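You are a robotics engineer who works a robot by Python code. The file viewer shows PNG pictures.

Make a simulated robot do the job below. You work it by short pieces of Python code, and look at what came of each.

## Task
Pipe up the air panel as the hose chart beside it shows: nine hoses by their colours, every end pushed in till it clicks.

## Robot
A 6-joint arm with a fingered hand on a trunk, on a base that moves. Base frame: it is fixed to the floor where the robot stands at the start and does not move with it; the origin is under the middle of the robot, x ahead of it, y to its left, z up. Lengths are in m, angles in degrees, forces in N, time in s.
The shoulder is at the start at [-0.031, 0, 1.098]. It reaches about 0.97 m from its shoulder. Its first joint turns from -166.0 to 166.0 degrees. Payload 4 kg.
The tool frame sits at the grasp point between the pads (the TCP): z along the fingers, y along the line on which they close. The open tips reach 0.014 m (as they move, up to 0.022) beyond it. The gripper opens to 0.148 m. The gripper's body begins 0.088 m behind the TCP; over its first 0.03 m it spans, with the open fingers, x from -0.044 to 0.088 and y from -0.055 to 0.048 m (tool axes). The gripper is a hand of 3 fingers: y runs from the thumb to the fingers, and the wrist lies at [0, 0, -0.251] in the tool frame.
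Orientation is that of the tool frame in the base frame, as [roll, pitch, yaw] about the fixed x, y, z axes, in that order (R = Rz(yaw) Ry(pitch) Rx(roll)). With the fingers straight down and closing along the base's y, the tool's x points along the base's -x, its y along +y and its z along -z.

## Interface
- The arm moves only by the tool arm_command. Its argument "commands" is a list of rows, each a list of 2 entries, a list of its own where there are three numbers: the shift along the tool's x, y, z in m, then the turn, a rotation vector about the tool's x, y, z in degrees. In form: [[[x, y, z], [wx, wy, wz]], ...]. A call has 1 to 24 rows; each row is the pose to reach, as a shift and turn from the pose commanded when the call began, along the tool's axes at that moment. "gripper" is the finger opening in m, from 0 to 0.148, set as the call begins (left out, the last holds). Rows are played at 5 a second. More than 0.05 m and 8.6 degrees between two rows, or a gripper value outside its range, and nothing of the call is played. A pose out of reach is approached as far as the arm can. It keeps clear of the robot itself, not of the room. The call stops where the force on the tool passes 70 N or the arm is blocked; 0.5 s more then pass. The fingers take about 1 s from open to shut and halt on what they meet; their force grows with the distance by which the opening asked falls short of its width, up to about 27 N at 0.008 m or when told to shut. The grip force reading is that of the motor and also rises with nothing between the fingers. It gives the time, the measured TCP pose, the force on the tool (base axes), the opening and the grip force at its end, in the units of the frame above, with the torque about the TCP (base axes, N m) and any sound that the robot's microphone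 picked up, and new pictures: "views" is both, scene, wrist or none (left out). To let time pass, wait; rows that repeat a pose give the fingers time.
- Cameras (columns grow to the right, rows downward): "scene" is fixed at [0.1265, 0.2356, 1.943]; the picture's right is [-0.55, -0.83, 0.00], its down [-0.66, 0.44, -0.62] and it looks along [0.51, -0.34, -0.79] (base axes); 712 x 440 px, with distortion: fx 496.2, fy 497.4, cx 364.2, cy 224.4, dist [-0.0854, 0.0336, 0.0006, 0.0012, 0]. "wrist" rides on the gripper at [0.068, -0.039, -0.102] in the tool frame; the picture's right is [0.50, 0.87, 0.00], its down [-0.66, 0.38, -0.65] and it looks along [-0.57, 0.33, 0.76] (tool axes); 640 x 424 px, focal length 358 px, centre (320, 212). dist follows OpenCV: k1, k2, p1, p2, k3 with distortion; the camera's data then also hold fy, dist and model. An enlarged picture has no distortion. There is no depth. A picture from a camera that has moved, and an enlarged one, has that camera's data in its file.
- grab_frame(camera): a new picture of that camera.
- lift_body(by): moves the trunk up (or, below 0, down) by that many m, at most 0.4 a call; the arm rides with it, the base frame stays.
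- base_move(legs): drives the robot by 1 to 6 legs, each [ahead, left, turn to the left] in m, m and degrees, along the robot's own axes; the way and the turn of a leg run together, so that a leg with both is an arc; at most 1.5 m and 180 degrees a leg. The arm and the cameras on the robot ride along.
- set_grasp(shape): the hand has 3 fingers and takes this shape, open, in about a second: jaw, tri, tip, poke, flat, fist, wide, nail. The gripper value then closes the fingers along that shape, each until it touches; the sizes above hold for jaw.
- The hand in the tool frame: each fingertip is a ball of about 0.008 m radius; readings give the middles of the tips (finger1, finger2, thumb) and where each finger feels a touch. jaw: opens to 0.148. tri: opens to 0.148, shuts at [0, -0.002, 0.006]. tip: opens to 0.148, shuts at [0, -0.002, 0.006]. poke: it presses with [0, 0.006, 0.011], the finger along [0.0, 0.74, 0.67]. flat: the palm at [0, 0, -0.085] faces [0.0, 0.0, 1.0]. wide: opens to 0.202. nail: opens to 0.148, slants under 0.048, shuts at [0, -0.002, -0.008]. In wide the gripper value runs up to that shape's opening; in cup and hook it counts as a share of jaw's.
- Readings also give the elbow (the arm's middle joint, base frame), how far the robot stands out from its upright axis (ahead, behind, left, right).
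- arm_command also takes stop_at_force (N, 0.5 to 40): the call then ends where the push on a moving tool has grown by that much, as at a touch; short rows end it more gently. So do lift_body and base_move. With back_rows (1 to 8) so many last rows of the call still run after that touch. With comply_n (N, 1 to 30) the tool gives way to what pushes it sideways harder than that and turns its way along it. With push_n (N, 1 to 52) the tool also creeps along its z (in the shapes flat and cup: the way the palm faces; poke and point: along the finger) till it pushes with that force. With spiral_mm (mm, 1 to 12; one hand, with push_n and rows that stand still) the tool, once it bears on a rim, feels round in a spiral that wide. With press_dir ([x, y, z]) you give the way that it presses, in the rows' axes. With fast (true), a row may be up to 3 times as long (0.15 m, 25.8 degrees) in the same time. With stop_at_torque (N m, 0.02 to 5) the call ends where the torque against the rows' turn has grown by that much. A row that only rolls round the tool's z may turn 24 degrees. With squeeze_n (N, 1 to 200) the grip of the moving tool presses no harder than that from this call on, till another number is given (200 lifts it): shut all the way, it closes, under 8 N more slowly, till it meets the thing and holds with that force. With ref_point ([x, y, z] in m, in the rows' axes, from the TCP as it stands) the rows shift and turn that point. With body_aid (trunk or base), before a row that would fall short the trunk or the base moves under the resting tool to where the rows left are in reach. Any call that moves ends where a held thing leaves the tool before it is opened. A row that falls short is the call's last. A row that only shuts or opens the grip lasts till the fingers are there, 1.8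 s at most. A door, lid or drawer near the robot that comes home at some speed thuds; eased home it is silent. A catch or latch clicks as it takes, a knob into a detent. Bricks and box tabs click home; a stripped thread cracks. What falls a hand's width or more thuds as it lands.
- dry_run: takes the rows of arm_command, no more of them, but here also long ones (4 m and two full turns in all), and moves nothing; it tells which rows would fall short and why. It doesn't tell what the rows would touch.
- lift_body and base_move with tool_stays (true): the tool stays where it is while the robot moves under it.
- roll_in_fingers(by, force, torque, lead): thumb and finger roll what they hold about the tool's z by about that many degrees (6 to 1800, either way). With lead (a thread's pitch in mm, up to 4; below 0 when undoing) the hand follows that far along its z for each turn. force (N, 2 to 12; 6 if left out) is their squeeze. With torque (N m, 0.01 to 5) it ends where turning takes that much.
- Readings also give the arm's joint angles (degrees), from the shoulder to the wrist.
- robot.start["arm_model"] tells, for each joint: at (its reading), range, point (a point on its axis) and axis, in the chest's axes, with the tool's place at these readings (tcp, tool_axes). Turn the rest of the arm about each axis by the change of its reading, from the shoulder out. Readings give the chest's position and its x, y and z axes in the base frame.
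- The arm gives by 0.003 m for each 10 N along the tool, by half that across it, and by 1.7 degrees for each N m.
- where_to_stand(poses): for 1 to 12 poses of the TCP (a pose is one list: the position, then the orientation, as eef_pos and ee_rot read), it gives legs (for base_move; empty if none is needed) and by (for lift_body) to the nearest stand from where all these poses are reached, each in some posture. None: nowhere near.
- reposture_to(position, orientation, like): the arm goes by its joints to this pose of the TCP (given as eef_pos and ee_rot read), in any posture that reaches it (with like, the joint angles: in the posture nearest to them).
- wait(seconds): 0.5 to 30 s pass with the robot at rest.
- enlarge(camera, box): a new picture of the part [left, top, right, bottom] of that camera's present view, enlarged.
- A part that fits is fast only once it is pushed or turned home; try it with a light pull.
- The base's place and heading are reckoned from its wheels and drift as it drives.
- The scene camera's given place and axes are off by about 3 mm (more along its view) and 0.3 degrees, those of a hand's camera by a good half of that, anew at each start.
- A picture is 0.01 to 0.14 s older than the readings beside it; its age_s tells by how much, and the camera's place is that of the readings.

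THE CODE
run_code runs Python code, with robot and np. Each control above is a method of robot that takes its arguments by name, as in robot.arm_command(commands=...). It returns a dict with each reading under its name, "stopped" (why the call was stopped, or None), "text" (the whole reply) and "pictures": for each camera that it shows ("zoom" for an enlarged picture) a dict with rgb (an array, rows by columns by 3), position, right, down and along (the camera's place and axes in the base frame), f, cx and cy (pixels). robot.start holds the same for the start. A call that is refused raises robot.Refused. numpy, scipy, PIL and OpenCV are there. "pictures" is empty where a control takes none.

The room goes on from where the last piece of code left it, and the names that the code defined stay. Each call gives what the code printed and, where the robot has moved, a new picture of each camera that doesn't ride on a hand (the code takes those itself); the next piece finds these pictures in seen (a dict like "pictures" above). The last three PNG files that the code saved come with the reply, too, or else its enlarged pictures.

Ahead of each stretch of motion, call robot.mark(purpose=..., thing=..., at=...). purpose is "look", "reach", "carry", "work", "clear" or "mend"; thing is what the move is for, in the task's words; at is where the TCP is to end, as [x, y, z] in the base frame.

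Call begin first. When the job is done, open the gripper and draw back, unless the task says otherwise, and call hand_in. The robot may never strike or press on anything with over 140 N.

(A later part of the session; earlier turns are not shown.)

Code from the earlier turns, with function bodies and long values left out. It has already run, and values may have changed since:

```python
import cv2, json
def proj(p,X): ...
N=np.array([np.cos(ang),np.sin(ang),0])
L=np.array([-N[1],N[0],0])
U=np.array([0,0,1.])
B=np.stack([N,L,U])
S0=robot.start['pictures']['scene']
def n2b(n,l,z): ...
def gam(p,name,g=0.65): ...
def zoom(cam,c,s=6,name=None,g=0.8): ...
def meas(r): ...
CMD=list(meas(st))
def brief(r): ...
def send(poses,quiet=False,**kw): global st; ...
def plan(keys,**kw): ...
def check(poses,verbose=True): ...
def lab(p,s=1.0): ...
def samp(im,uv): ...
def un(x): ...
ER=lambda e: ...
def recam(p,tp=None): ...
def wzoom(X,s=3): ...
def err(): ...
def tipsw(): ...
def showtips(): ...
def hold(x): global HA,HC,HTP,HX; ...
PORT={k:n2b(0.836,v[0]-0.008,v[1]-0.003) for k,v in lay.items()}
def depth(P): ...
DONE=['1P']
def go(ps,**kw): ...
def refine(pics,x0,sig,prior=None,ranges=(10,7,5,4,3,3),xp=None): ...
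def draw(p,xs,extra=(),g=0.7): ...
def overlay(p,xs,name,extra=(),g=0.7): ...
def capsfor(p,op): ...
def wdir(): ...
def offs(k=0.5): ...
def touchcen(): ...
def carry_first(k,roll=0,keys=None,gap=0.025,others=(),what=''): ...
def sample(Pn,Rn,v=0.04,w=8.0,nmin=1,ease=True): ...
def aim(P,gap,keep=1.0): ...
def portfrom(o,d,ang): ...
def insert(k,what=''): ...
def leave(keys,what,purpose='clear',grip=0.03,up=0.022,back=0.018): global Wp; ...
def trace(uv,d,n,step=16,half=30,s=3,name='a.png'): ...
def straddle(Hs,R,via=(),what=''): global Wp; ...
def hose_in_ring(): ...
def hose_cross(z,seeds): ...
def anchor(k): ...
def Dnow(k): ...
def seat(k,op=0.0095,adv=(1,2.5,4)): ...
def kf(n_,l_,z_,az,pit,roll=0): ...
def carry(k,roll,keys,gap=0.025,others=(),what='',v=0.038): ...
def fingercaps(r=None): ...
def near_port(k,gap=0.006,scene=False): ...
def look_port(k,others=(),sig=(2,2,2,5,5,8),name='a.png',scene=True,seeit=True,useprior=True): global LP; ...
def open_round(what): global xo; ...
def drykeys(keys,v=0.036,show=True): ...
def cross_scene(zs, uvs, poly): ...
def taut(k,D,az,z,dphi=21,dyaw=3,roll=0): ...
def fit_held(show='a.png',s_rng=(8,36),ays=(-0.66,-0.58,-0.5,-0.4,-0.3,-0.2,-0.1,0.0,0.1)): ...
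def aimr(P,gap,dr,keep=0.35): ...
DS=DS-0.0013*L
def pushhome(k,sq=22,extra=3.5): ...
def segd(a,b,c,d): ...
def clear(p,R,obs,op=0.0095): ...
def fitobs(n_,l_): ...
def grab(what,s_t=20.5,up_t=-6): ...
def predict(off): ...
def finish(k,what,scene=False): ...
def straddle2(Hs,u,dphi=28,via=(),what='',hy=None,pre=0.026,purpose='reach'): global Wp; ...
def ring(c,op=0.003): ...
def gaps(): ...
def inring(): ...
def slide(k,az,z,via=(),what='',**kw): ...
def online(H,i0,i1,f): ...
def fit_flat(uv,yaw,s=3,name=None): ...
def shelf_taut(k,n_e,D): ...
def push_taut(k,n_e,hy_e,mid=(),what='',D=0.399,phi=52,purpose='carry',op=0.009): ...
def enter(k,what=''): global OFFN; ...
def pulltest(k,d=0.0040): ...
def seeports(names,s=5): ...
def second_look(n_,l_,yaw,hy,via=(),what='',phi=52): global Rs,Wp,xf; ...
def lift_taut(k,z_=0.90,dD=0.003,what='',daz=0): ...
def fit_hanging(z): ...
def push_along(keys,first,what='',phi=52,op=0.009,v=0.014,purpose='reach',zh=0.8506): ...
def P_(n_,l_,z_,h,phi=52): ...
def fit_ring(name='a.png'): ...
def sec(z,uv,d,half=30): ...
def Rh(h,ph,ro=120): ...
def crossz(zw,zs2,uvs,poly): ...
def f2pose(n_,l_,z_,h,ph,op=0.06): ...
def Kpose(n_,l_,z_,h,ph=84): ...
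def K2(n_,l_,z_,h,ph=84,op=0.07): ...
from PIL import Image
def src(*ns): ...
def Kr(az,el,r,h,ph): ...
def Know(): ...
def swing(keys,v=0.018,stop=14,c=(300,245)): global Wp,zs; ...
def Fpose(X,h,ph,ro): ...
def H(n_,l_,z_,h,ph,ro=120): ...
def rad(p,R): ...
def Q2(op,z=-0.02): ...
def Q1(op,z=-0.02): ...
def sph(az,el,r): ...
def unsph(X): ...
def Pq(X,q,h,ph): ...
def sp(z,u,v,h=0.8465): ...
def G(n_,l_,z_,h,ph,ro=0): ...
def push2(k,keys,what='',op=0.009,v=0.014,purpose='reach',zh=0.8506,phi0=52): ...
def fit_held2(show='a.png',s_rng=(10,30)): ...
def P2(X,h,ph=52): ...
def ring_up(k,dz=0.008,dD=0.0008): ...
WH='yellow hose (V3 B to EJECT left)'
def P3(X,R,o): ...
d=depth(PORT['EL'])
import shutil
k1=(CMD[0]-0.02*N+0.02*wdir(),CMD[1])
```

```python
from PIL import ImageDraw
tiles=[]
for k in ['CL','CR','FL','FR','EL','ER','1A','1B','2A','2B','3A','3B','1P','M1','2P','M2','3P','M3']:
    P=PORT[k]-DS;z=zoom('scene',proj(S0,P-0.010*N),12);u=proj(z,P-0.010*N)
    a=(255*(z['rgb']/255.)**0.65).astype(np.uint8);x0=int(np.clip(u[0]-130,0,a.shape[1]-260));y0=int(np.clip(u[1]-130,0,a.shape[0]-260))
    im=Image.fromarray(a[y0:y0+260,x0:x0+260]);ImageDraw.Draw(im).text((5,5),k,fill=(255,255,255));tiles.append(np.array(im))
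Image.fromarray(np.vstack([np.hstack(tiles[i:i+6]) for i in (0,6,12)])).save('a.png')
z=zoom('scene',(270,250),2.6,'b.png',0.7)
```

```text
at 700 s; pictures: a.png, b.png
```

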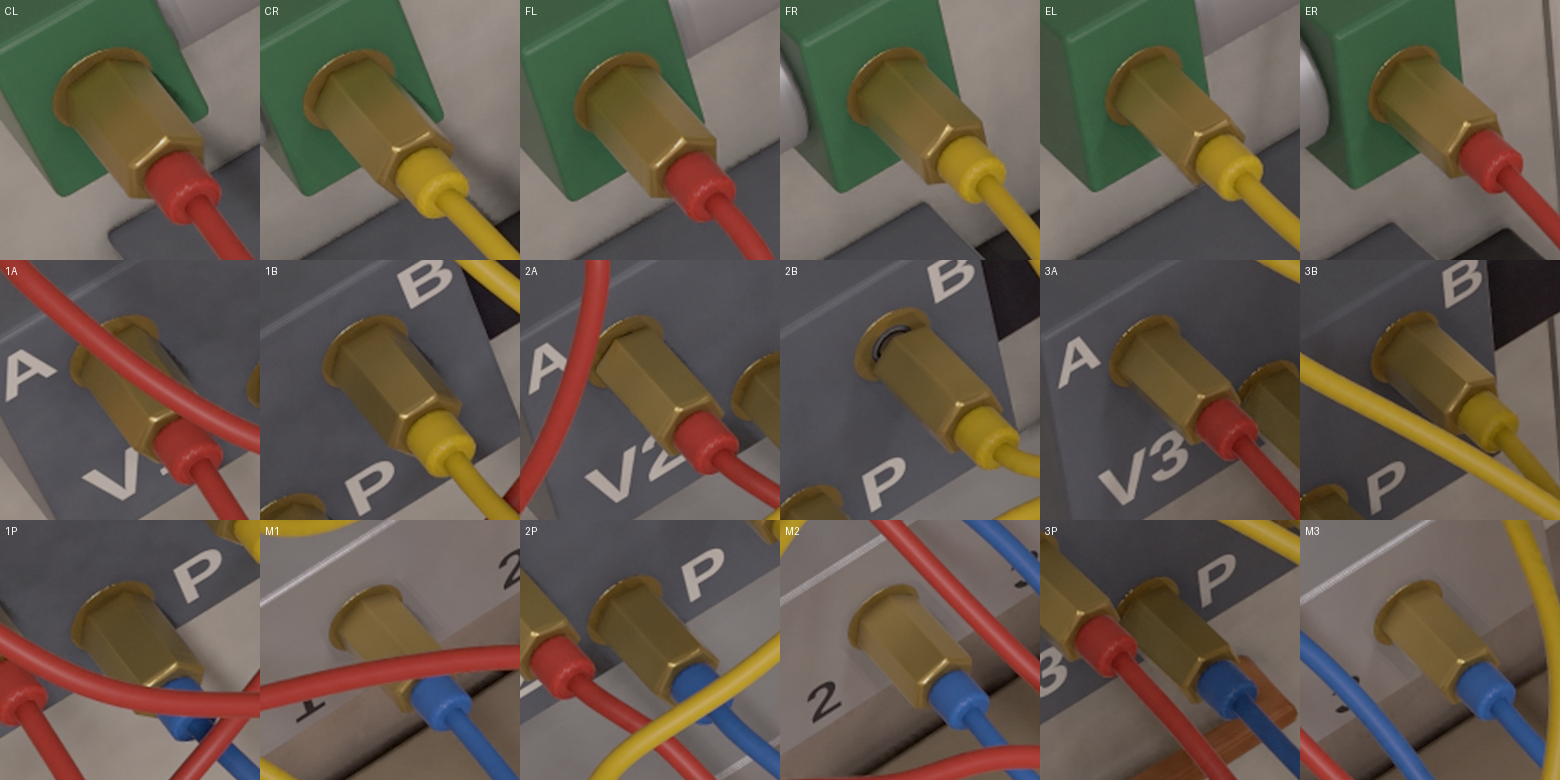

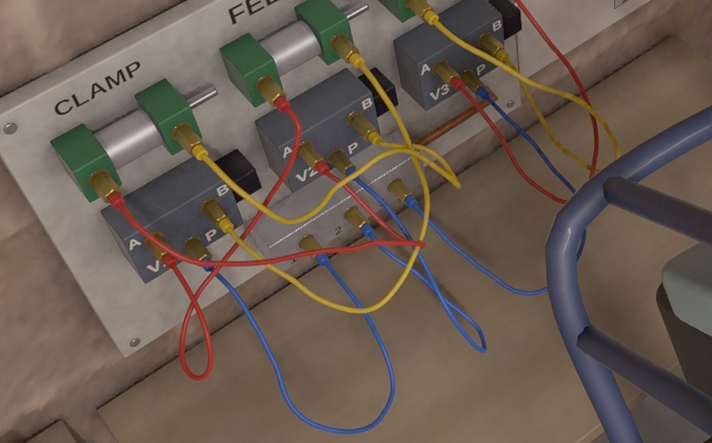

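```python
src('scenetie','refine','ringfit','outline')
za=zoom('scene',proj(S0,PORT['2A']-DS-0.012*N),14,'a.png',0.6);zb=zoom('scene',proj(S0,PORT['2B']-DS-0.012*N),14,'b.png',0.6);zc=zoom('scene',proj(S0,PORT['3A']-DS-0.012*N),14,'c.png',0.6)
```

```text
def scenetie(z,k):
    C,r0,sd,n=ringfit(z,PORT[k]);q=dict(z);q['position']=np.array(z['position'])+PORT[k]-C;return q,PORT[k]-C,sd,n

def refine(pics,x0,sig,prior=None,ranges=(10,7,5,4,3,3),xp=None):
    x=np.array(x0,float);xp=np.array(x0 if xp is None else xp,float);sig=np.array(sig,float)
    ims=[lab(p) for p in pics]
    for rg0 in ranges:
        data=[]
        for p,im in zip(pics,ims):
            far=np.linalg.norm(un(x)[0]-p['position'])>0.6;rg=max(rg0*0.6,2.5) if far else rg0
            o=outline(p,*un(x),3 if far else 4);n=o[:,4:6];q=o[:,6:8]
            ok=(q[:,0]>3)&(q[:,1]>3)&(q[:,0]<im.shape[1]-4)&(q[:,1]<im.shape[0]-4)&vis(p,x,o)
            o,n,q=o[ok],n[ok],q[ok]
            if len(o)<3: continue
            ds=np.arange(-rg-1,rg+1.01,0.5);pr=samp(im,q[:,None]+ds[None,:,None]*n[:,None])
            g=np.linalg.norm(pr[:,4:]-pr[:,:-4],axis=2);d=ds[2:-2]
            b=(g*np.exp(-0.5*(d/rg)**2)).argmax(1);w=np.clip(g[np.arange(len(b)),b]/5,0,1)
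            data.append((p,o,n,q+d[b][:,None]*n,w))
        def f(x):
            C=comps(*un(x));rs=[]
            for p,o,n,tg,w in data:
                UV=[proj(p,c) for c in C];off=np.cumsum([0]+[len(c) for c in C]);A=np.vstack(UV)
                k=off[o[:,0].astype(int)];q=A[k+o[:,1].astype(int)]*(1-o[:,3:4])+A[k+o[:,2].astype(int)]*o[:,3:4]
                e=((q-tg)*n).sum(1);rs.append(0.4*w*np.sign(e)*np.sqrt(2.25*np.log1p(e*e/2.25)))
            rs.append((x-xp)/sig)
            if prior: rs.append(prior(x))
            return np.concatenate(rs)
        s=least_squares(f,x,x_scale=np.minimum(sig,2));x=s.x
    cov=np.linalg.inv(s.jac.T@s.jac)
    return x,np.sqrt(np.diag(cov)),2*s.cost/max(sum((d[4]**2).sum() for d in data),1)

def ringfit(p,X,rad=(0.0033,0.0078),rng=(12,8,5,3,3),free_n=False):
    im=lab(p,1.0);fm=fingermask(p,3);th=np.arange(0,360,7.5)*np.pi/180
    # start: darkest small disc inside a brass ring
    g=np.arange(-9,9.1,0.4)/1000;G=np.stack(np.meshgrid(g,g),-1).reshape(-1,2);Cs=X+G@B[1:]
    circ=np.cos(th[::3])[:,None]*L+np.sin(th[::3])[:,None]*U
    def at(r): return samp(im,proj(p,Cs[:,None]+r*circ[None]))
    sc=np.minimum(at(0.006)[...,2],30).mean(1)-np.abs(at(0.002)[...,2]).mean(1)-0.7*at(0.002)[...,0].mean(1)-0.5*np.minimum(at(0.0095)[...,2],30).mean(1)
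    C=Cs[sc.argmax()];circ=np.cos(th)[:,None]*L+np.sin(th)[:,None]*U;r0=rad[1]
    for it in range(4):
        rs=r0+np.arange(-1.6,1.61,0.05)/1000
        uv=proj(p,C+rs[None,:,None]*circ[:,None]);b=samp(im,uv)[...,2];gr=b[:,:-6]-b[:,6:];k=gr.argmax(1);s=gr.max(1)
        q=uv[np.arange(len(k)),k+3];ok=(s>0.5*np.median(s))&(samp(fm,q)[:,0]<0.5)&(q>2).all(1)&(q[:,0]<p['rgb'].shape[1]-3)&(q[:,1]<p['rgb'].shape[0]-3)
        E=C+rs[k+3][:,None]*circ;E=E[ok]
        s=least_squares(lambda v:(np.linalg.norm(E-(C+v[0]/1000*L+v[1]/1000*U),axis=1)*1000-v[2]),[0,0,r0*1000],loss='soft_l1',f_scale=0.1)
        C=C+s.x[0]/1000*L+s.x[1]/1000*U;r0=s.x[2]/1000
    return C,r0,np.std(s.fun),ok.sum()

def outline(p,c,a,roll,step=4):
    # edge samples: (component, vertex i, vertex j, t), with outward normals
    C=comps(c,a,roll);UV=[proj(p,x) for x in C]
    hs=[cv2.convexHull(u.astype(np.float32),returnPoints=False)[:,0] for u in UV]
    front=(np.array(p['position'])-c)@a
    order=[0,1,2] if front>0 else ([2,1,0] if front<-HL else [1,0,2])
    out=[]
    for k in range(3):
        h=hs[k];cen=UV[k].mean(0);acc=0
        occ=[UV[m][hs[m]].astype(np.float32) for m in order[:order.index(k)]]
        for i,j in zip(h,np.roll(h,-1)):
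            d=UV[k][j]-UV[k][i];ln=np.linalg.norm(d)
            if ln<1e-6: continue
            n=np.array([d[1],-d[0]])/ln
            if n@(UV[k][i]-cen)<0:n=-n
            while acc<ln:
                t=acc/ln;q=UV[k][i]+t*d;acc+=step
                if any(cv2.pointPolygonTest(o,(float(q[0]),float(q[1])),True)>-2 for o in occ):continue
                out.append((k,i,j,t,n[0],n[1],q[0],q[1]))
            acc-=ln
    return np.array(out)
at 700 s; pictures: a.png, b.png, c.png
```

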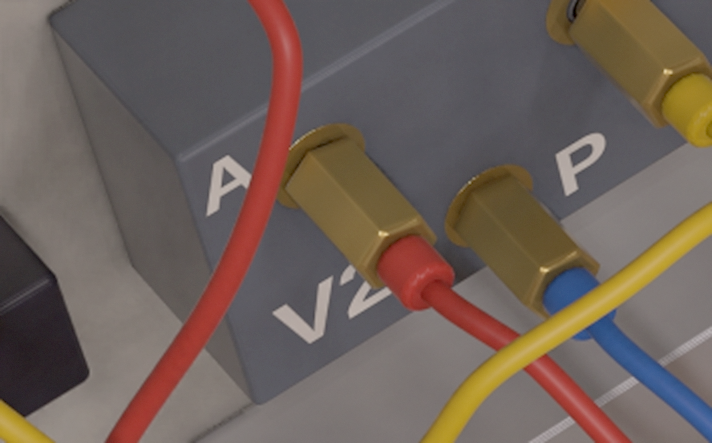

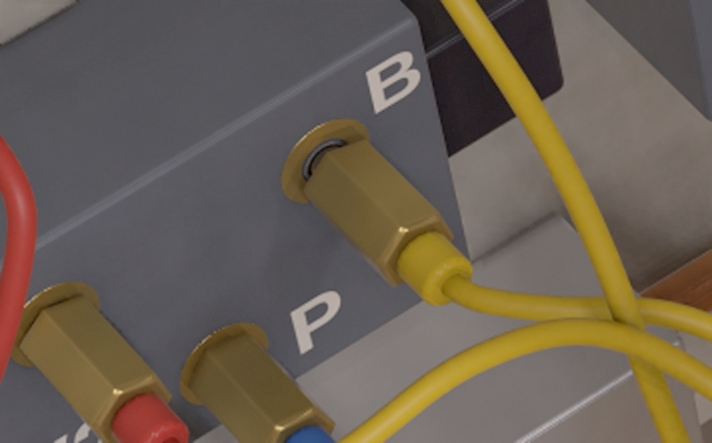

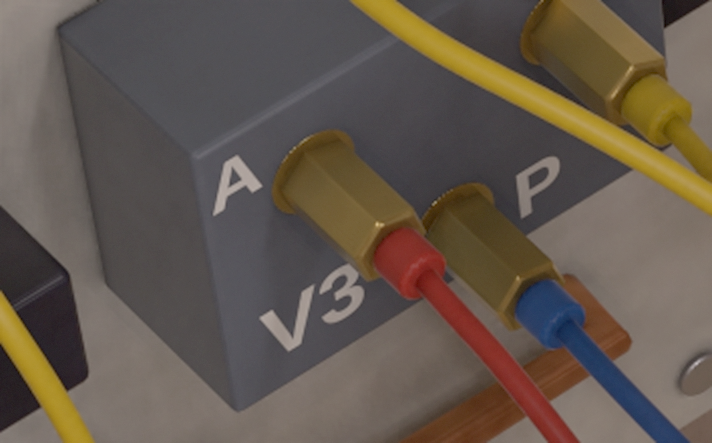

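```python
def gapof(k,show=False):
    z=zoom('scene',proj(S0,PORT[k]-DS-0.012*N),12);im=lab(z,1.0);P0=PORT[k]-DS
    # the ring's far arc, which the hex does not hide
    u0=proj(z,P0);dax=proj(z,P0-0.02*N)-u0;dax/=np.linalg.norm(dax)
    th=np.radians(np.arange(0,360,6.));circ=np.cos(th)[:,None]*L+np.sin(th)[:,None]*U
    d=proj(z,P0+0.0085*circ)-u0;d/=np.linalg.norm(d,axis=1)[:,None];circ=circ[d@dax<0.05]
    def ch(X): v=samp(im,proj(z,X));return v[...,2]-np.abs(v[...,1]-3)*1.2
    best=(-1e9,)
    C=P0.copy()
    for g in (np.arange(-6,6.1,0.4),np.arange(-0.5,0.51,0.05)):
        G_=np.stack(np.meshgrid(g,g),-1).reshape(-1,2)/1000;Cs=C+G_@B[1:]
        sc=np.clip(ch(Cs[:,None]+0.0080*circ[None])-ch(Cs[:,None]+0.0090*circ[None]),-5,25).mean(1);C=Cs[sc.argmax()]
    cb=B@C*1000
    res=[refine([z],[cb[0]-g0,cb[1],cb[2],0,0,ro],[6,0.15,0.15,1.5,1.5,10],ranges=(8,6,4,4,4,4)) for ro in (0,20,40) for g0 in (0,2.5,5)]
    x,sd,e=min(res,key=lambda b:b[2])
    return round(cb[0]-x[0],2),round(e,3),np.round(x[3:5],1),z,x,C
out={}
for k in ['CL','CR','FL','FR','EL','ER','1A','1B','2A','2B','3A','3B','1P','M1','2P','M2','3P','M3']:
    out[k]=gapof(k);print(k,out[k][:3])
tiles=[]
for k in out:
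    z,x,C=out[k][3:];th=np.radians(np.arange(0,360,15.));a=draw(z,[x],[],0.65).copy()
    for q in proj(z,C+0.0085*(np.cos(th)[:,None]*L+np.sin(th)[:,None]*U)): cv2.circle(a,(int(round(q[0])),int(round(q[1]))),1,(255,0,255),-1)
    u=proj(z,C-0.012*N);x0=int(np.clip(u[0]-130,0,a.shape[1]-260));y0=int(np.clip(u[1]-130,0,a.shape[0]-260))
    im=Image.fromarray(a[y0:y0+260,x0:x0+260]);ImageDraw.Draw(im).text((5,5),k,fill=(255,255,255));tiles.append(np.array(im))
Image.fromarray(np.vstack([np.hstack(tiles[i:i+6]) for i in (0,6,12)])).save('a.png')
```

```text
CL (np.float64(0.28), np.float64(0.046), array([0.8, 0.9]))
CR (np.float64(0.15), np.float64(0.05), array([1.4, 1.5]))
FL (np.float64(0.39), np.float64(0.049), array([-0.9,  1.2]))
FR (np.float64(-0.15), np.float64(0.056), array([0.6, 0.3]))
EL (np.float64(0.23), np.float64(0.048), array([-1. ,  0.6]))
ER (np.float64(-0.31), np.float64(0.043), array([0.2, 1.3]))
1A (np.float64(1.29), np.float64(0.109), array([-0.4, -0.4]))
1B (np.float64(0.53), np.float64(0.05), array([ 0.1, -0.2]))
2A (np.float64(1.28), np.float64(0.052), array([-0.1,  1.4]))
2B (np.float64(3.74), np.float64(0.049), array([1.3, 0.8]))
3A (np.float64(-0.09), np.float64(0.037), array([0.5, 1.2]))
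3B (np.float64(-0.11), np.float64(0.076), array([0.6, 1.1]))
1P (np.float64(0.65), np.float64(0.088), array([-0.3,  0.2]))
M1 (np.float64(0.24), np.float64(0.072), array([0.8, 0.2]))
2P (np.float64(0.14), np.float64(0.063), array([0.4, 0.6]))
M2 (np.float64(0.28), np.float64(0.042), array([0.2, 0.2]))
3P (np.float64(0.27), np.float64(0.073), array([0.7, 1.6]))
M3 (np.float64(0.17), np.float64(0.059), array([ 0.5, -0. ]))
at 700 s; pictures: a.png
```

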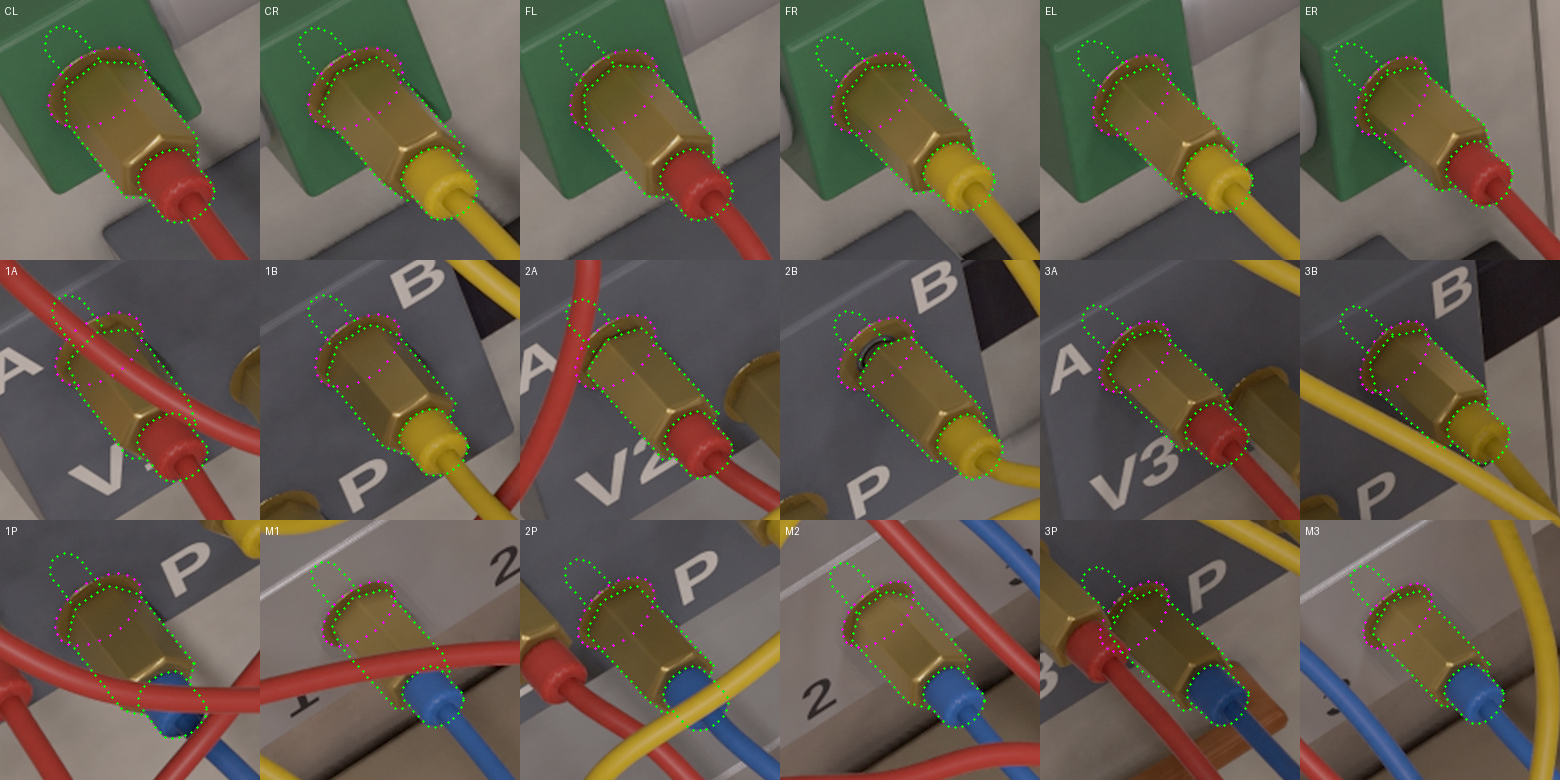

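```python
WH='yellow hose (V2 B to CLAMP right): press its V2 B end home again'
kk=[G(0.665,-0.33,1.235,-18,20,-4),G(0.70,-0.165,1.215,12,20,-8),G(0.752,-0.114,1.155,14,25,-12),G(0.780,-0.100,1.124,8,26,-15)]
fin=[G(0.80,-0.08,1.09,0,24,-15),G(0.825,-0.08,1.09,0,24,-15),G(0.79,-0.05,1.115,0,24,-15),G(0.825,-0.03,1.09,0,24,-15)]
print(drykeys(kk,v=0.04),drykeys(kk+fin,v=0.045))
```

```text
16 [ -43.  -22.  111.  -74.   48. -116.] minJ1 -48 maxJ6 67 every row is in reach
19 [ -48.   -5.  101.  -83.   58. -102.] minJ1 -51 maxJ6 67 every row is in reach
True True
at 700 s; pictures: scene
```

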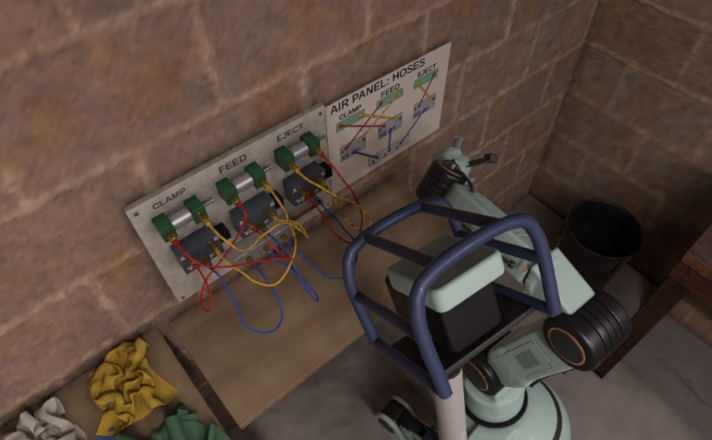

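```python
ps=plan(kk[:2]+[G(0.738,-0.122,1.168,14,24,-12)],v=0.04);check(ps)
robot.mark(purpose='mend',thing=WH,at=n2b(0.81,-0.08,1.09).tolist())
r=go(ps,gripper=0.006,squeeze_n=10,views='wrist');print(err())
Wp=recam(r['pictures']['wrist']);gam(Wp,'w.png',0.7);zs=zoom('scene',(280,210),4,'a.png',0.7)
```

```text
rows 14 qend [ -43.  -32.  113.  -66.   44. -128.] margin [116.  36.  32.  92.  48.  43.] min|J6| 44 max step [14.  4.  1.  8.  7.  5.] err 0.0 body max n 0.684 min z 1.157
t 703.2 tcp nlz [ 0.7429 -0.1215  1.1648] F nlz [-0.2  1.   0. ] M [0.01, 0.01, 0.01] w 0.0068 gf 0.1 q [ -42.  -31.  113.  -66.   42. -127.]
    fingertips: [[0.0102, 0.0059, 0.0049], [-0.0086, 0.0053, 0.0055], [-0.0003, -0.0109, 0.0057]]
    joints allow a turn about the tool's z of: [300.0, -40.0]
meas-cmd mm [ 4.9  0.5 -3.2] deg [ 0.02 -0.09 -0.31]
at 703 s; pictures: scene, w.png, a.png
```

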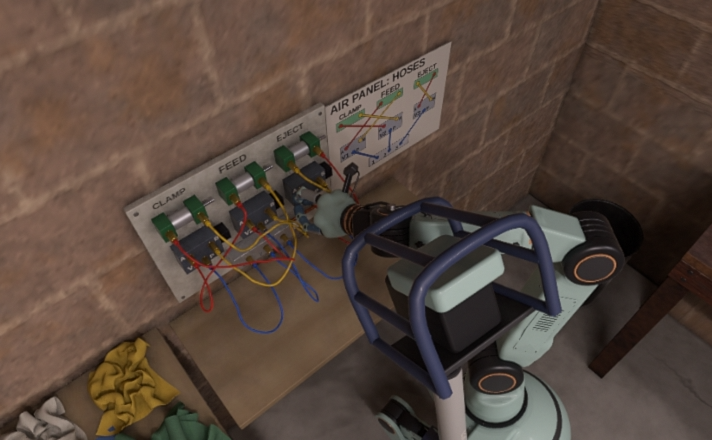

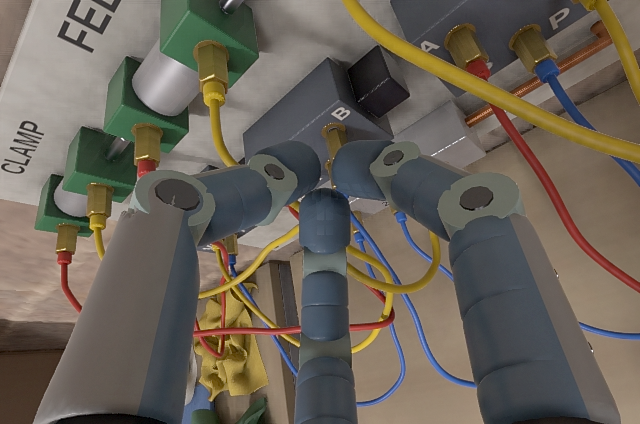

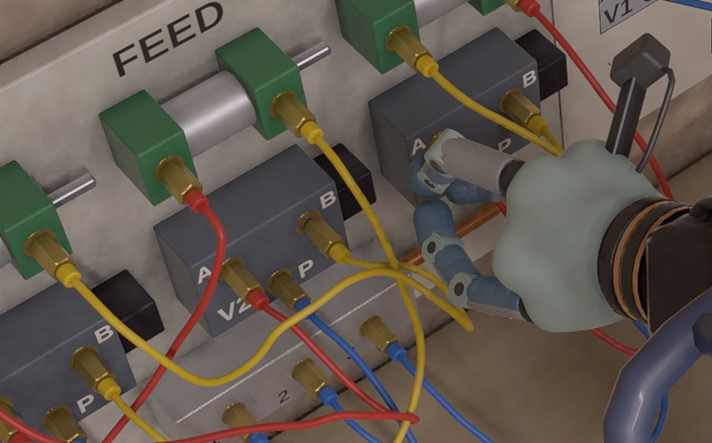

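```python
o=offs(0.9)
def Go(*a): p,R=G(*a);return (p-o,R)
ps=plan([Go(0.768,-0.109,1.135,11,25,-14),Go(0.785,-0.097,1.118,6,25,-15),Go(0.790,-0.083,1.112,2,25,-15)],v=0.018);check(ps)
robot.mark(purpose='mend',thing=WH,at=n2b(0.81,-0.08,1.09).tolist())
r=go(ps,views='wrist',stop_at_force=6);print(err());showtips()
Wp=recam(r['pictures']['wrist']);gam(Wp,'w.png',0.7);zs=zoom('scene',(272,212),5,'a.png',0.7)
```

```text
rows 7 qend [ -47.  -16.  109.  -79.   56. -108.] margin [117.  53.  33.  85.  59.  45.] min|J6| 42 max step [2. 4. 1. 3. 5. 5.] err 0.0 body max n 0.725 min z 1.108
t 707.1 tcp nlz [ 0.7899 -0.085   1.1128] F nlz [-0.3 -0.4  0.8] M [0.07, 0.03, -0.01] w 0.0067 gf 0.1 q [ -46.  -16.  109.  -80.   56. -107.]
    fingertips: [[0.0102, 0.0059, 0.0049], [-0.0086, 0.0068, 0.0063], [-0.0003, -0.0109, 0.0057]]
    joints allow a turn about the tool's z of: [280.0, -60.0]
meas-cmd mm [ 4.2 -1.5 -2.1] deg [ 0.31 -0.28 -0.26]
tips nlz mm [[792.2, -96.7, 1108.2], [792.6, -78.8, 1102.1], [799.5, -82.5, 1120.0]]
at 707 s; pictures: scene, w.png, a.png
```

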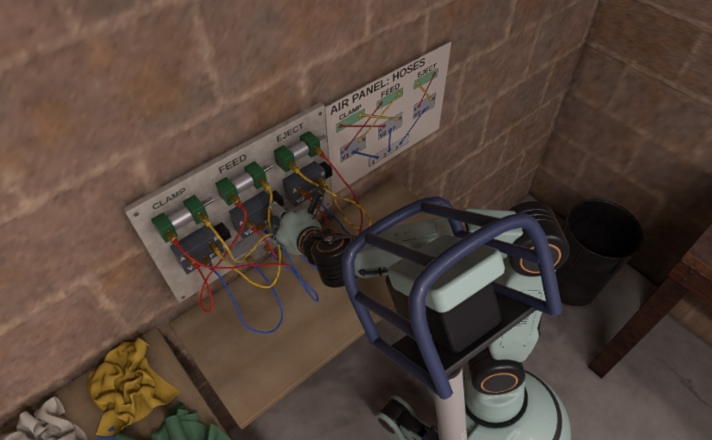

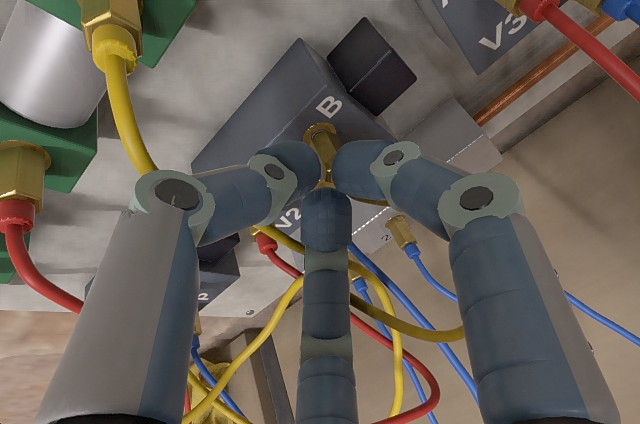

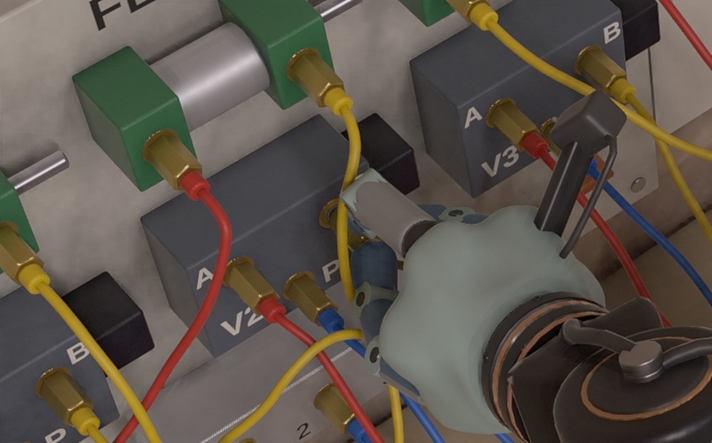

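```python
o=offs(0.9)
k=Go(0.793,-0.0795,1.103,1,24,-15)
r=send(plan([k],v=0.006,ease=False),gripper=0.02,views='wrist');print(err());showtips()
Wp=recam(r['pictures']['wrist']);gam(Wp,'w.png',0.7)
def fit_seated(k,gap0,name='a.png',s=3):
    P=PORT[k];z=wzoom(P-0.016*N,s);pb=B@P*1000;res=[]
    for dl in (-2,0,2):
        for dz in (-2,0,2):
            for ro in (0,30): res.append(refine([z],[pb[0]-gap0,pb[1]+dl,pb[2]+dz,0,0,ro],[1.5,4,4,1,1,12]))
    x,sd,e=min(res,key=lambda b:b[2]);print(k,np.round(x,1),np.round(sd,1),round(e,3));overlay(z,[x],name,tipsw(),0.65);return x
xs2=fit_seated('2B',3.7)
```

```text
t 708.0 tcp nlz [ 0.7946 -0.079   1.102 ] F nlz [-1.3 -0.3  1. ] M [0.05, -0.02, 0.03] w 0.0234 gf 10.3 q [ -46.  -15.  110.  -82.   56. -103.]
    fingertips: [[0.0114, 0.0073, 0.0041], [-0.0155, 0.0081, 0.0035], [0.0002, -0.0175, 0.0046]]
    joints allow a turn about the tool's z of: [270.0, -70.0]
meas-cmd mm [ 5.5 -0.9 -2.9] deg [ 0.2  -0.09  0.09]
tips nlz mm [[795.7, -92.2, 1096.9], [794.3, -66.3, 1089.5], [805.9, -75.4, 1115.7]]
2B [ 833.8  -78.9 1089.1    0.2    0.     2.1] [1.3 0.5 1.1 0.6 0.9 3.9] 0.104
at 708 s; pictures: scene, w.png, a.png
```

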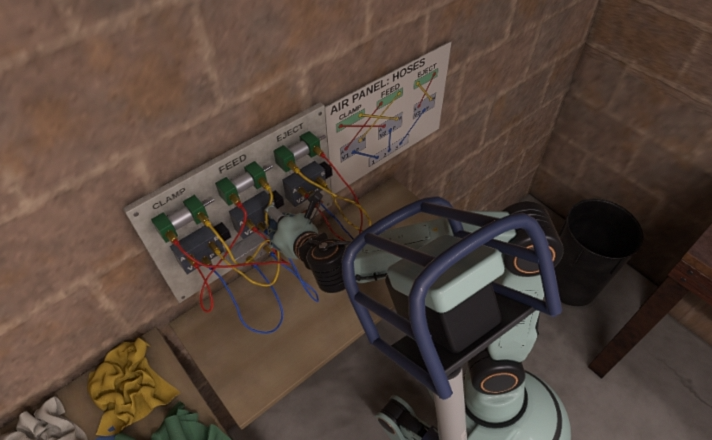

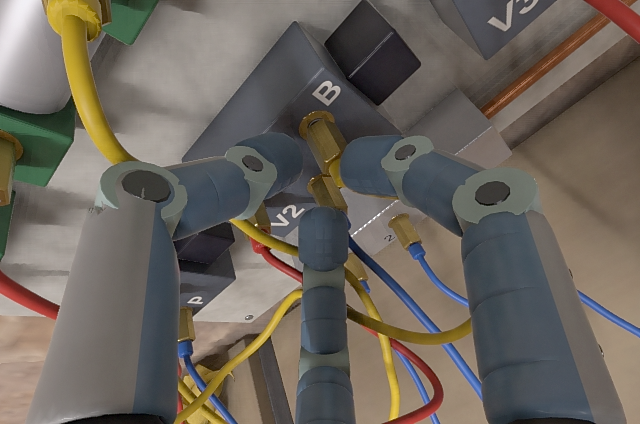

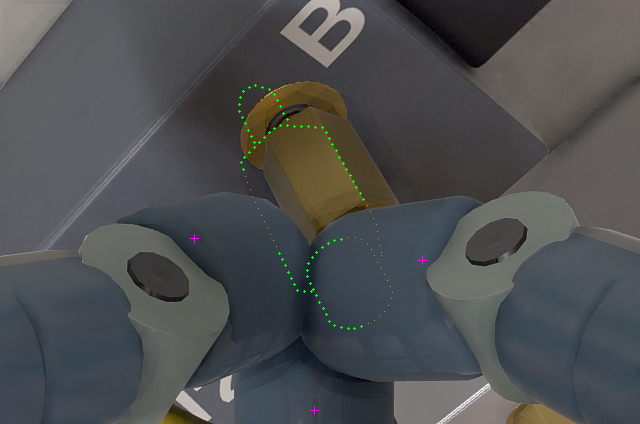

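```python
r=robot.wait(seconds=0.5);st=r;brief(r);showtips()
Wp=recam(robot.grab_frame(camera='wrist')['pictures']['wrist']);gam(Wp,'w.png',0.7)
```

```text
t 708.9 tcp nlz [ 0.7943 -0.079   1.1021] F nlz [-1.9 -0.1  0.2] M [0.05, 0.01, 0.03] w 0.0161 gf 1.3 q [ -46.  -15.  110.  -82.   56. -103.]
    mean force: [-0.56, -0.29, 0.82]
    fingertips: [[0.0098, 0.0043, 0.0049], [-0.0115, 0.0062, 0.0045], [0.0, -0.0139, 0.0041]]
tips nlz mm [[797.3, -89.9, 1098.9], [795.8, -69.7, 1091.9], [803.7, -76.0, 1112.8]]
at 709 s; pictures: scene, w.png
```

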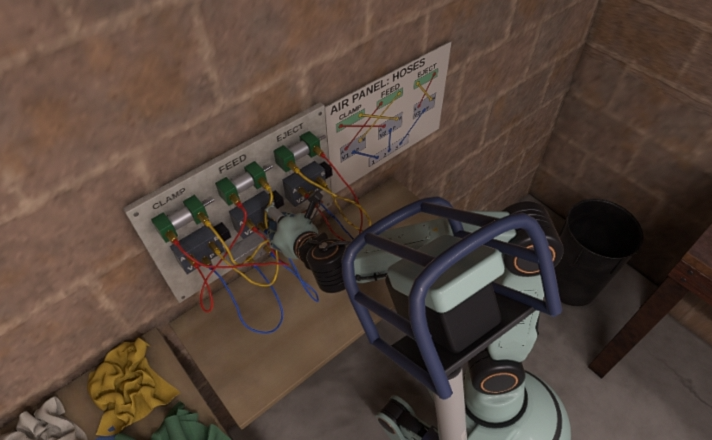

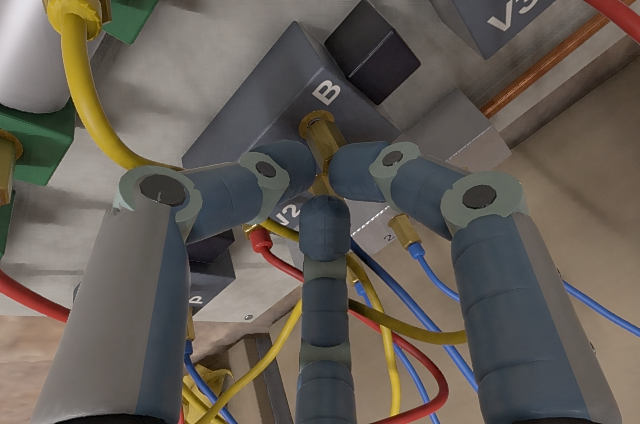

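```python
r=send([tuple(CMD)]*3,gripper=0.022,squeeze_n=1.5,views='wrist');showtips()
Wp=recam(r['pictures']['wrist']);gam(Wp,'w.png',0.7)
xs2=fit_seated('2B',3.7)
```

```text
t 710.2 tcp nlz [ 0.7943 -0.079   1.102 ] F nlz [-0.5  0.2 -1. ] M [0.0, -0.03, 0.01] w 0.0224 gf 0.1 q [ -46.  -15.  110.  -82.   56. -103.]
    mean force: [-0.72, -0.15, 0.11]
    fingertips: [[0.0166, 0.0094, 0.0061], [-0.0173, 0.0103, 0.0061], [0.0, -0.0205, 0.0057]]
    joints allow a turn about the tool's z of: [270.0, -70.0]
tips nlz mm [[796.4, -97.8, 1095.6], [795.5, -65.3, 1086.1], [807.8, -74.5, 1117.9]]
2B [ 834.3  -82.2 1088.     0.4    1.3   15.4] [0.6 0.2 0.5 0.4 0.5 1.9] 0.095
at 710 s; pictures: scene, w.png, a.png
```

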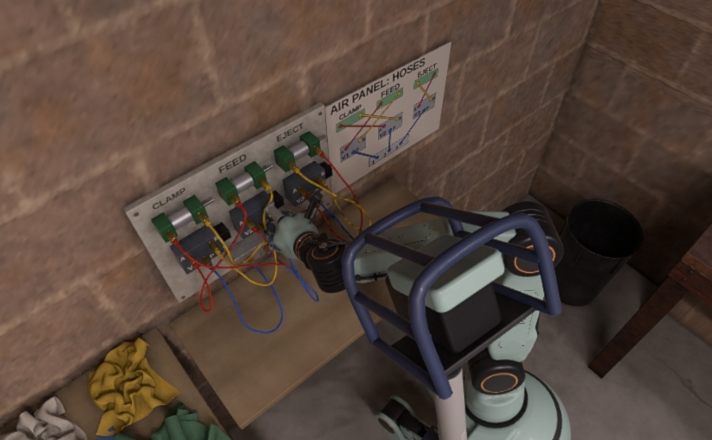

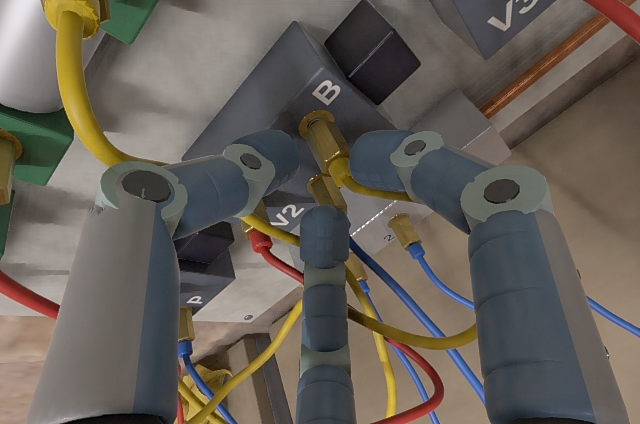

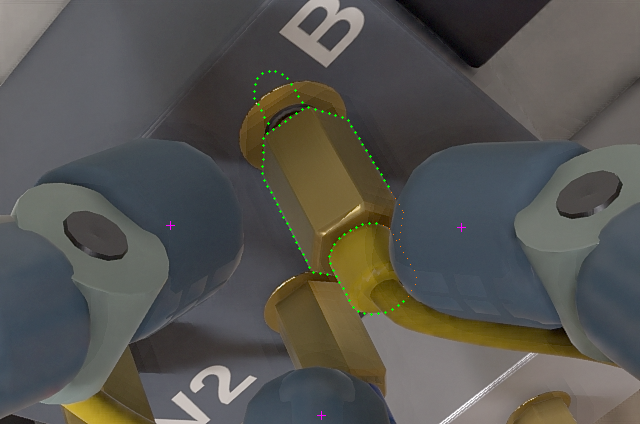

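```python
def onto(xs,k,s_c=22.5):
    c,a,_=un([*xs[:3],0,0,0]);t,R=meas(st);goal=c-s_c/1000*N
    cen=t+R@np.array([0,0.0008,0.006]);d=goal-cen;print('shift',np.round(B@d*1000,1))
    dn=(d@N)*N
    robot.mark(purpose='mend',thing=WH,at=(t+d).tolist())
    r=send(plan([(CMD[0]+0.8*dn+0.25*(d-dn),CMD[1]),(CMD[0]+d,CMD[1])],v=0.006,ease=False),stop_at_force=6);print(err())
    t,R=meas(st);d=goal-(t+R@np.array([0,0.0008,0.006]));print('left',np.round(B@d*1000,1));return d
d=onto(xs2,'2B')
xs2=fit_seated('2B',3.0)
```

```text
shift [ 12.3  -2.4 -11. ]
t 711.5 tcp nlz [ 0.8057 -0.0802  1.0908] F nlz [-0.7 -0.2  0.6] M [0.02, -0.05, 0.03] w 0.0218 gf 1.1 q [ -44.  -13.  110.  -84.   53. -102.]
    fingertips: [[0.0145, 0.0082, 0.005], [-0.0137, 0.0078, 0.0052], [-0.0001, -0.0191, 0.0057]]
    joints allow a turn about the tool's z of: [270.0, -70.0]
meas-cmd mm [ 4.2  0.4 -3.1] deg [ 0.3  -0.09 -0.01]
left [ 1.  -1.2  0.2]
2B [ 833.8  -81.3 1088.    -0.1    1.6   17.9] [0.4 0.2 0.4 0.3 0.5 2. ] 0.094
at 712 s; pictures: scene, a.png
```

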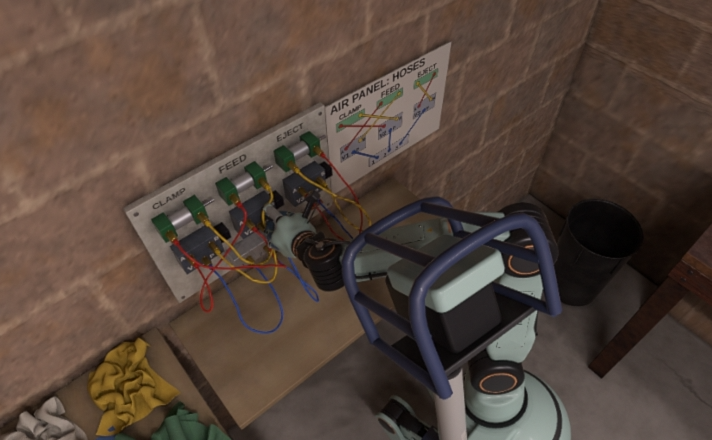

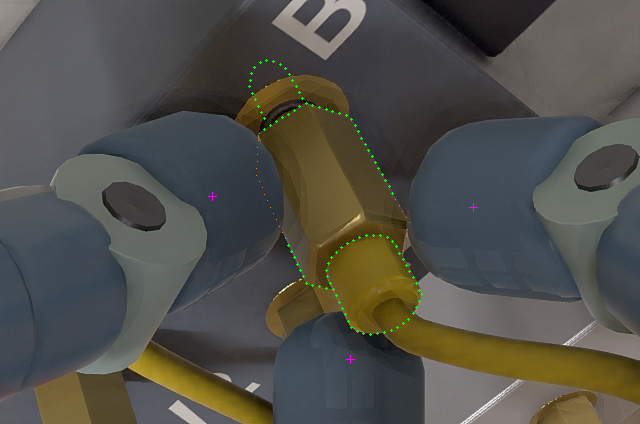

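```python
import inspect
p=robot.grab_frame(camera='wrist')
from PIL import Image
Image.fromarray(p['pictures']['wrist']['rgb']).resize((1280,848)).save('w.png')
print(p['text'])
```

```text
taken
at 712 s; pictures: w.png
```

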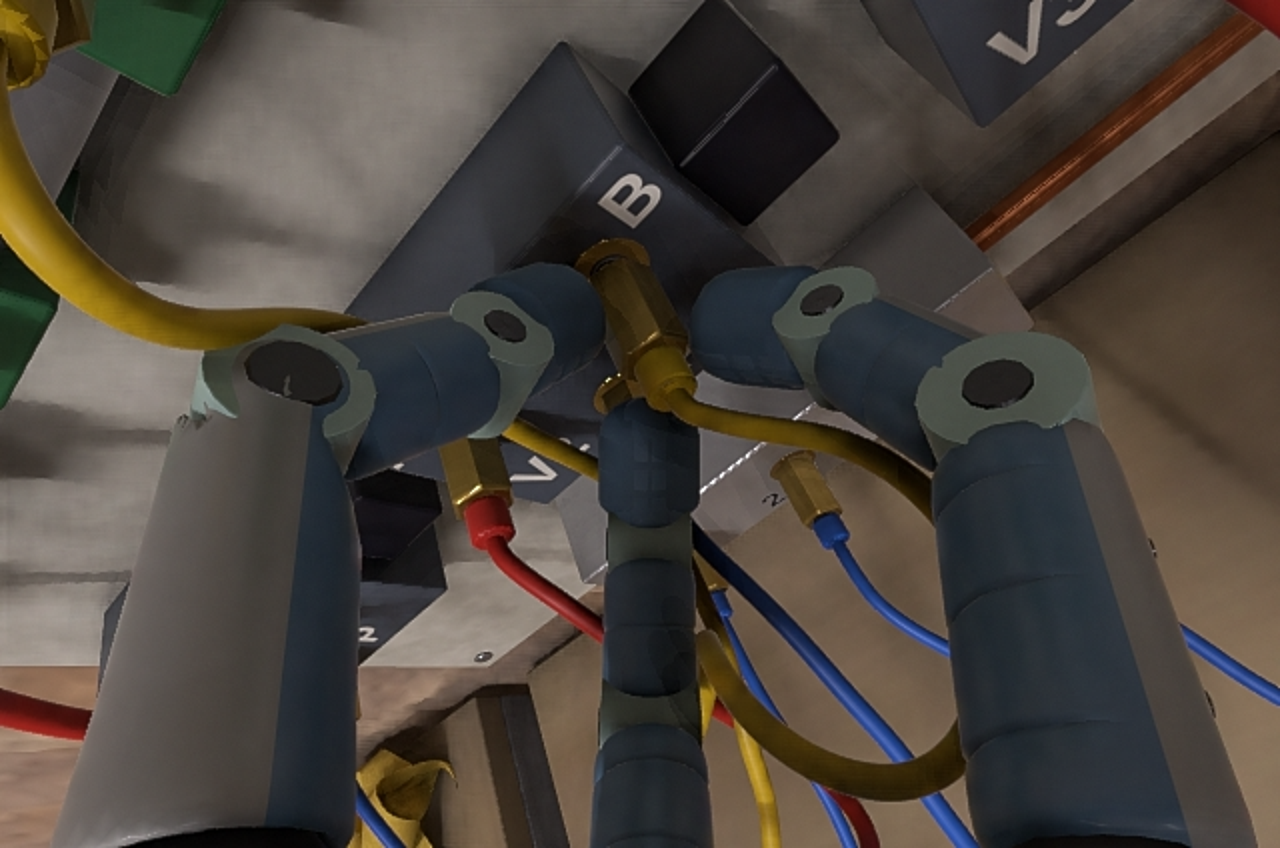

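```python
robot.mark(purpose='mend',thing=WH,at=meas(st)[0].tolist())
r=send([tuple(CMD)]*2,gripper=0.0,squeeze_n=10)
hold(xs2);print('tip',depth(PORT['2B']));print(r['text'])
z=wzoom(PORT['2B']-0.016*N,3.0);gam(z,'a.png',0.65)
```

```text
t 712.6 tcp nlz [ 0.8058 -0.0803  1.0909] F nlz [-0.9 -0.7 -0.4] M [0.01, -0.03, -0.03] w 0.018 gf 8.1 q [ -44.  -13.  110.  -84.   53. -102.]
    mean force: [-0.1, -0.47, 0.19]
    fingertips: [[0.0102, 0.0057, 0.0042], [-0.0088, 0.0054, 0.0032], [-0.0002, -0.0138, 0.0035]]
    touch: [[0.0062, 0.0018, 0.0039], [-0.0029, 0.0029, 0.0017], [0.0007, -0.0083, 0.0066]]
    joints allow a turn about the tool's z of: [270.0, -70.0]
tip [11.  -1.9  0.4]
clock: 712.6
eef_pos: [0.8095, 0.0204, 1.0909]
ee_rot: [-113.9, -14.7, -81.9]
ft_force: [-0.8, -0.8, -0.4]
mean force: [-0.1, -0.47, 0.19]
moment: [0.01, -0.03, -0.03]
gripper_width: 0.018
grasp_force: 8.1
shape: jaw
fingertips: [[0.0102, 0.0057, 0.0042], [-0.0088, 0.0054, 0.0032], [-0.0002, -0.0138, 0.0035]]
touch: [[0.0062, 0.0018, 0.0039], [-0.0029, 0.0029, 0.0017], [0.0007, -0.0083, 0.0066]]
joint angles: [-43.9, -13.3, 0.0, 110.4, -83.6, 53.1, -101.6]
elbow: [0.3935, -0.272, 1.2557]
joints allow a turn about the tool's z of: [270.0, -70.0]
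trunk travel left (down, up): [-0.039, 0.278]
robot x, y, heading: [0.348, -0.245, 12.3]
stands out: [0.526, 0.313, 0.35, 0.26]
chest position: [0.3042, -0.2585, 0.8893]
chest axes: [[0.9492, 0.2043, -0.2395], [-0.2104, 0.9776, 0.0001], [0.2341, 0.0503, 0.9709]]
stops so far: 1
at 713 s; pictures: scene, a.png
```

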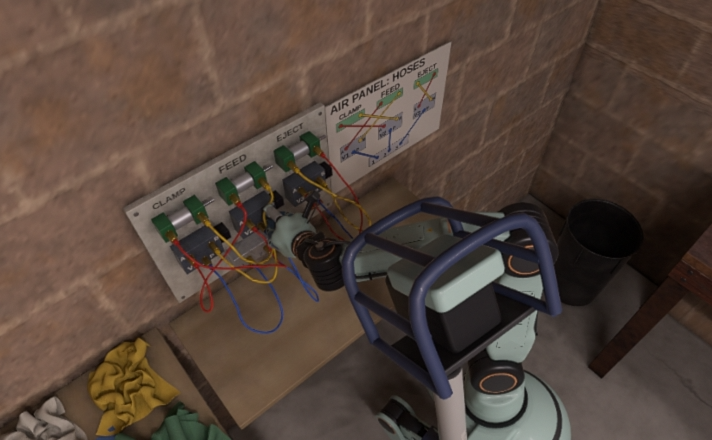

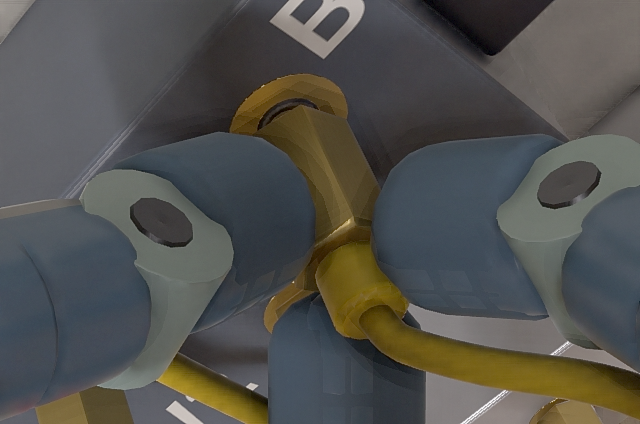

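```python
def pushstraight(k,sq=22,extra=3.5,stop=28):
    P=PORT[k];d=depth(P);p0,Rr=CMD[0].copy(),CMD[1].copy()
    tot=14.3-d[0]+7.5+extra
    robot.mark(purpose='mend',thing=WH,at=(meas(st)[0]+(14.3-d[0])/1000*N).tolist())
    r=send([(p0+x/1000*N,Rr) for x in np.linspace(1.5,tot,8)],stop_at_force=stop,squeeze_n=sq,gripper=0.0);print('tip',depth(P),r.get('heard'),r['stopped'])
    return 'snap' in r['text']
OFFN=(meas(st)[0]-CMD[0])@N;print(OFFN)
ok=pushstraight('2B');print(ok)
z=wzoom(PORT['2B']-0.016*N,3.0);gam(z,'a.png',0.65)
```

```text
0.004255477645715646
t 714.7 tcp nlz [ 0.8128 -0.0814  1.092 ] F nlz [-23.1  -0.2  -0.3] M [0.01, 0.03, -0.04] w 0.0166 gf 21.6 q [ -43.  -12.  109.  -83.   52. -102.]
    fingertips: [[0.0091, 0.0069, 0.0042], [-0.0076, 0.0048, 0.0035], [-0.0003, -0.0112, 0.0034]]
    touch: [[0.0052, 0.0038, 0.005], [-0.0045, 0.0026, 0.0036], [-0.0002, -0.0057, 0.0047]]
    joints allow a turn about the tool's z of: [270.0, -70.0]
tip [18.  -3.   1.5] None None
False
at 715 s; pictures: scene, a.png
```

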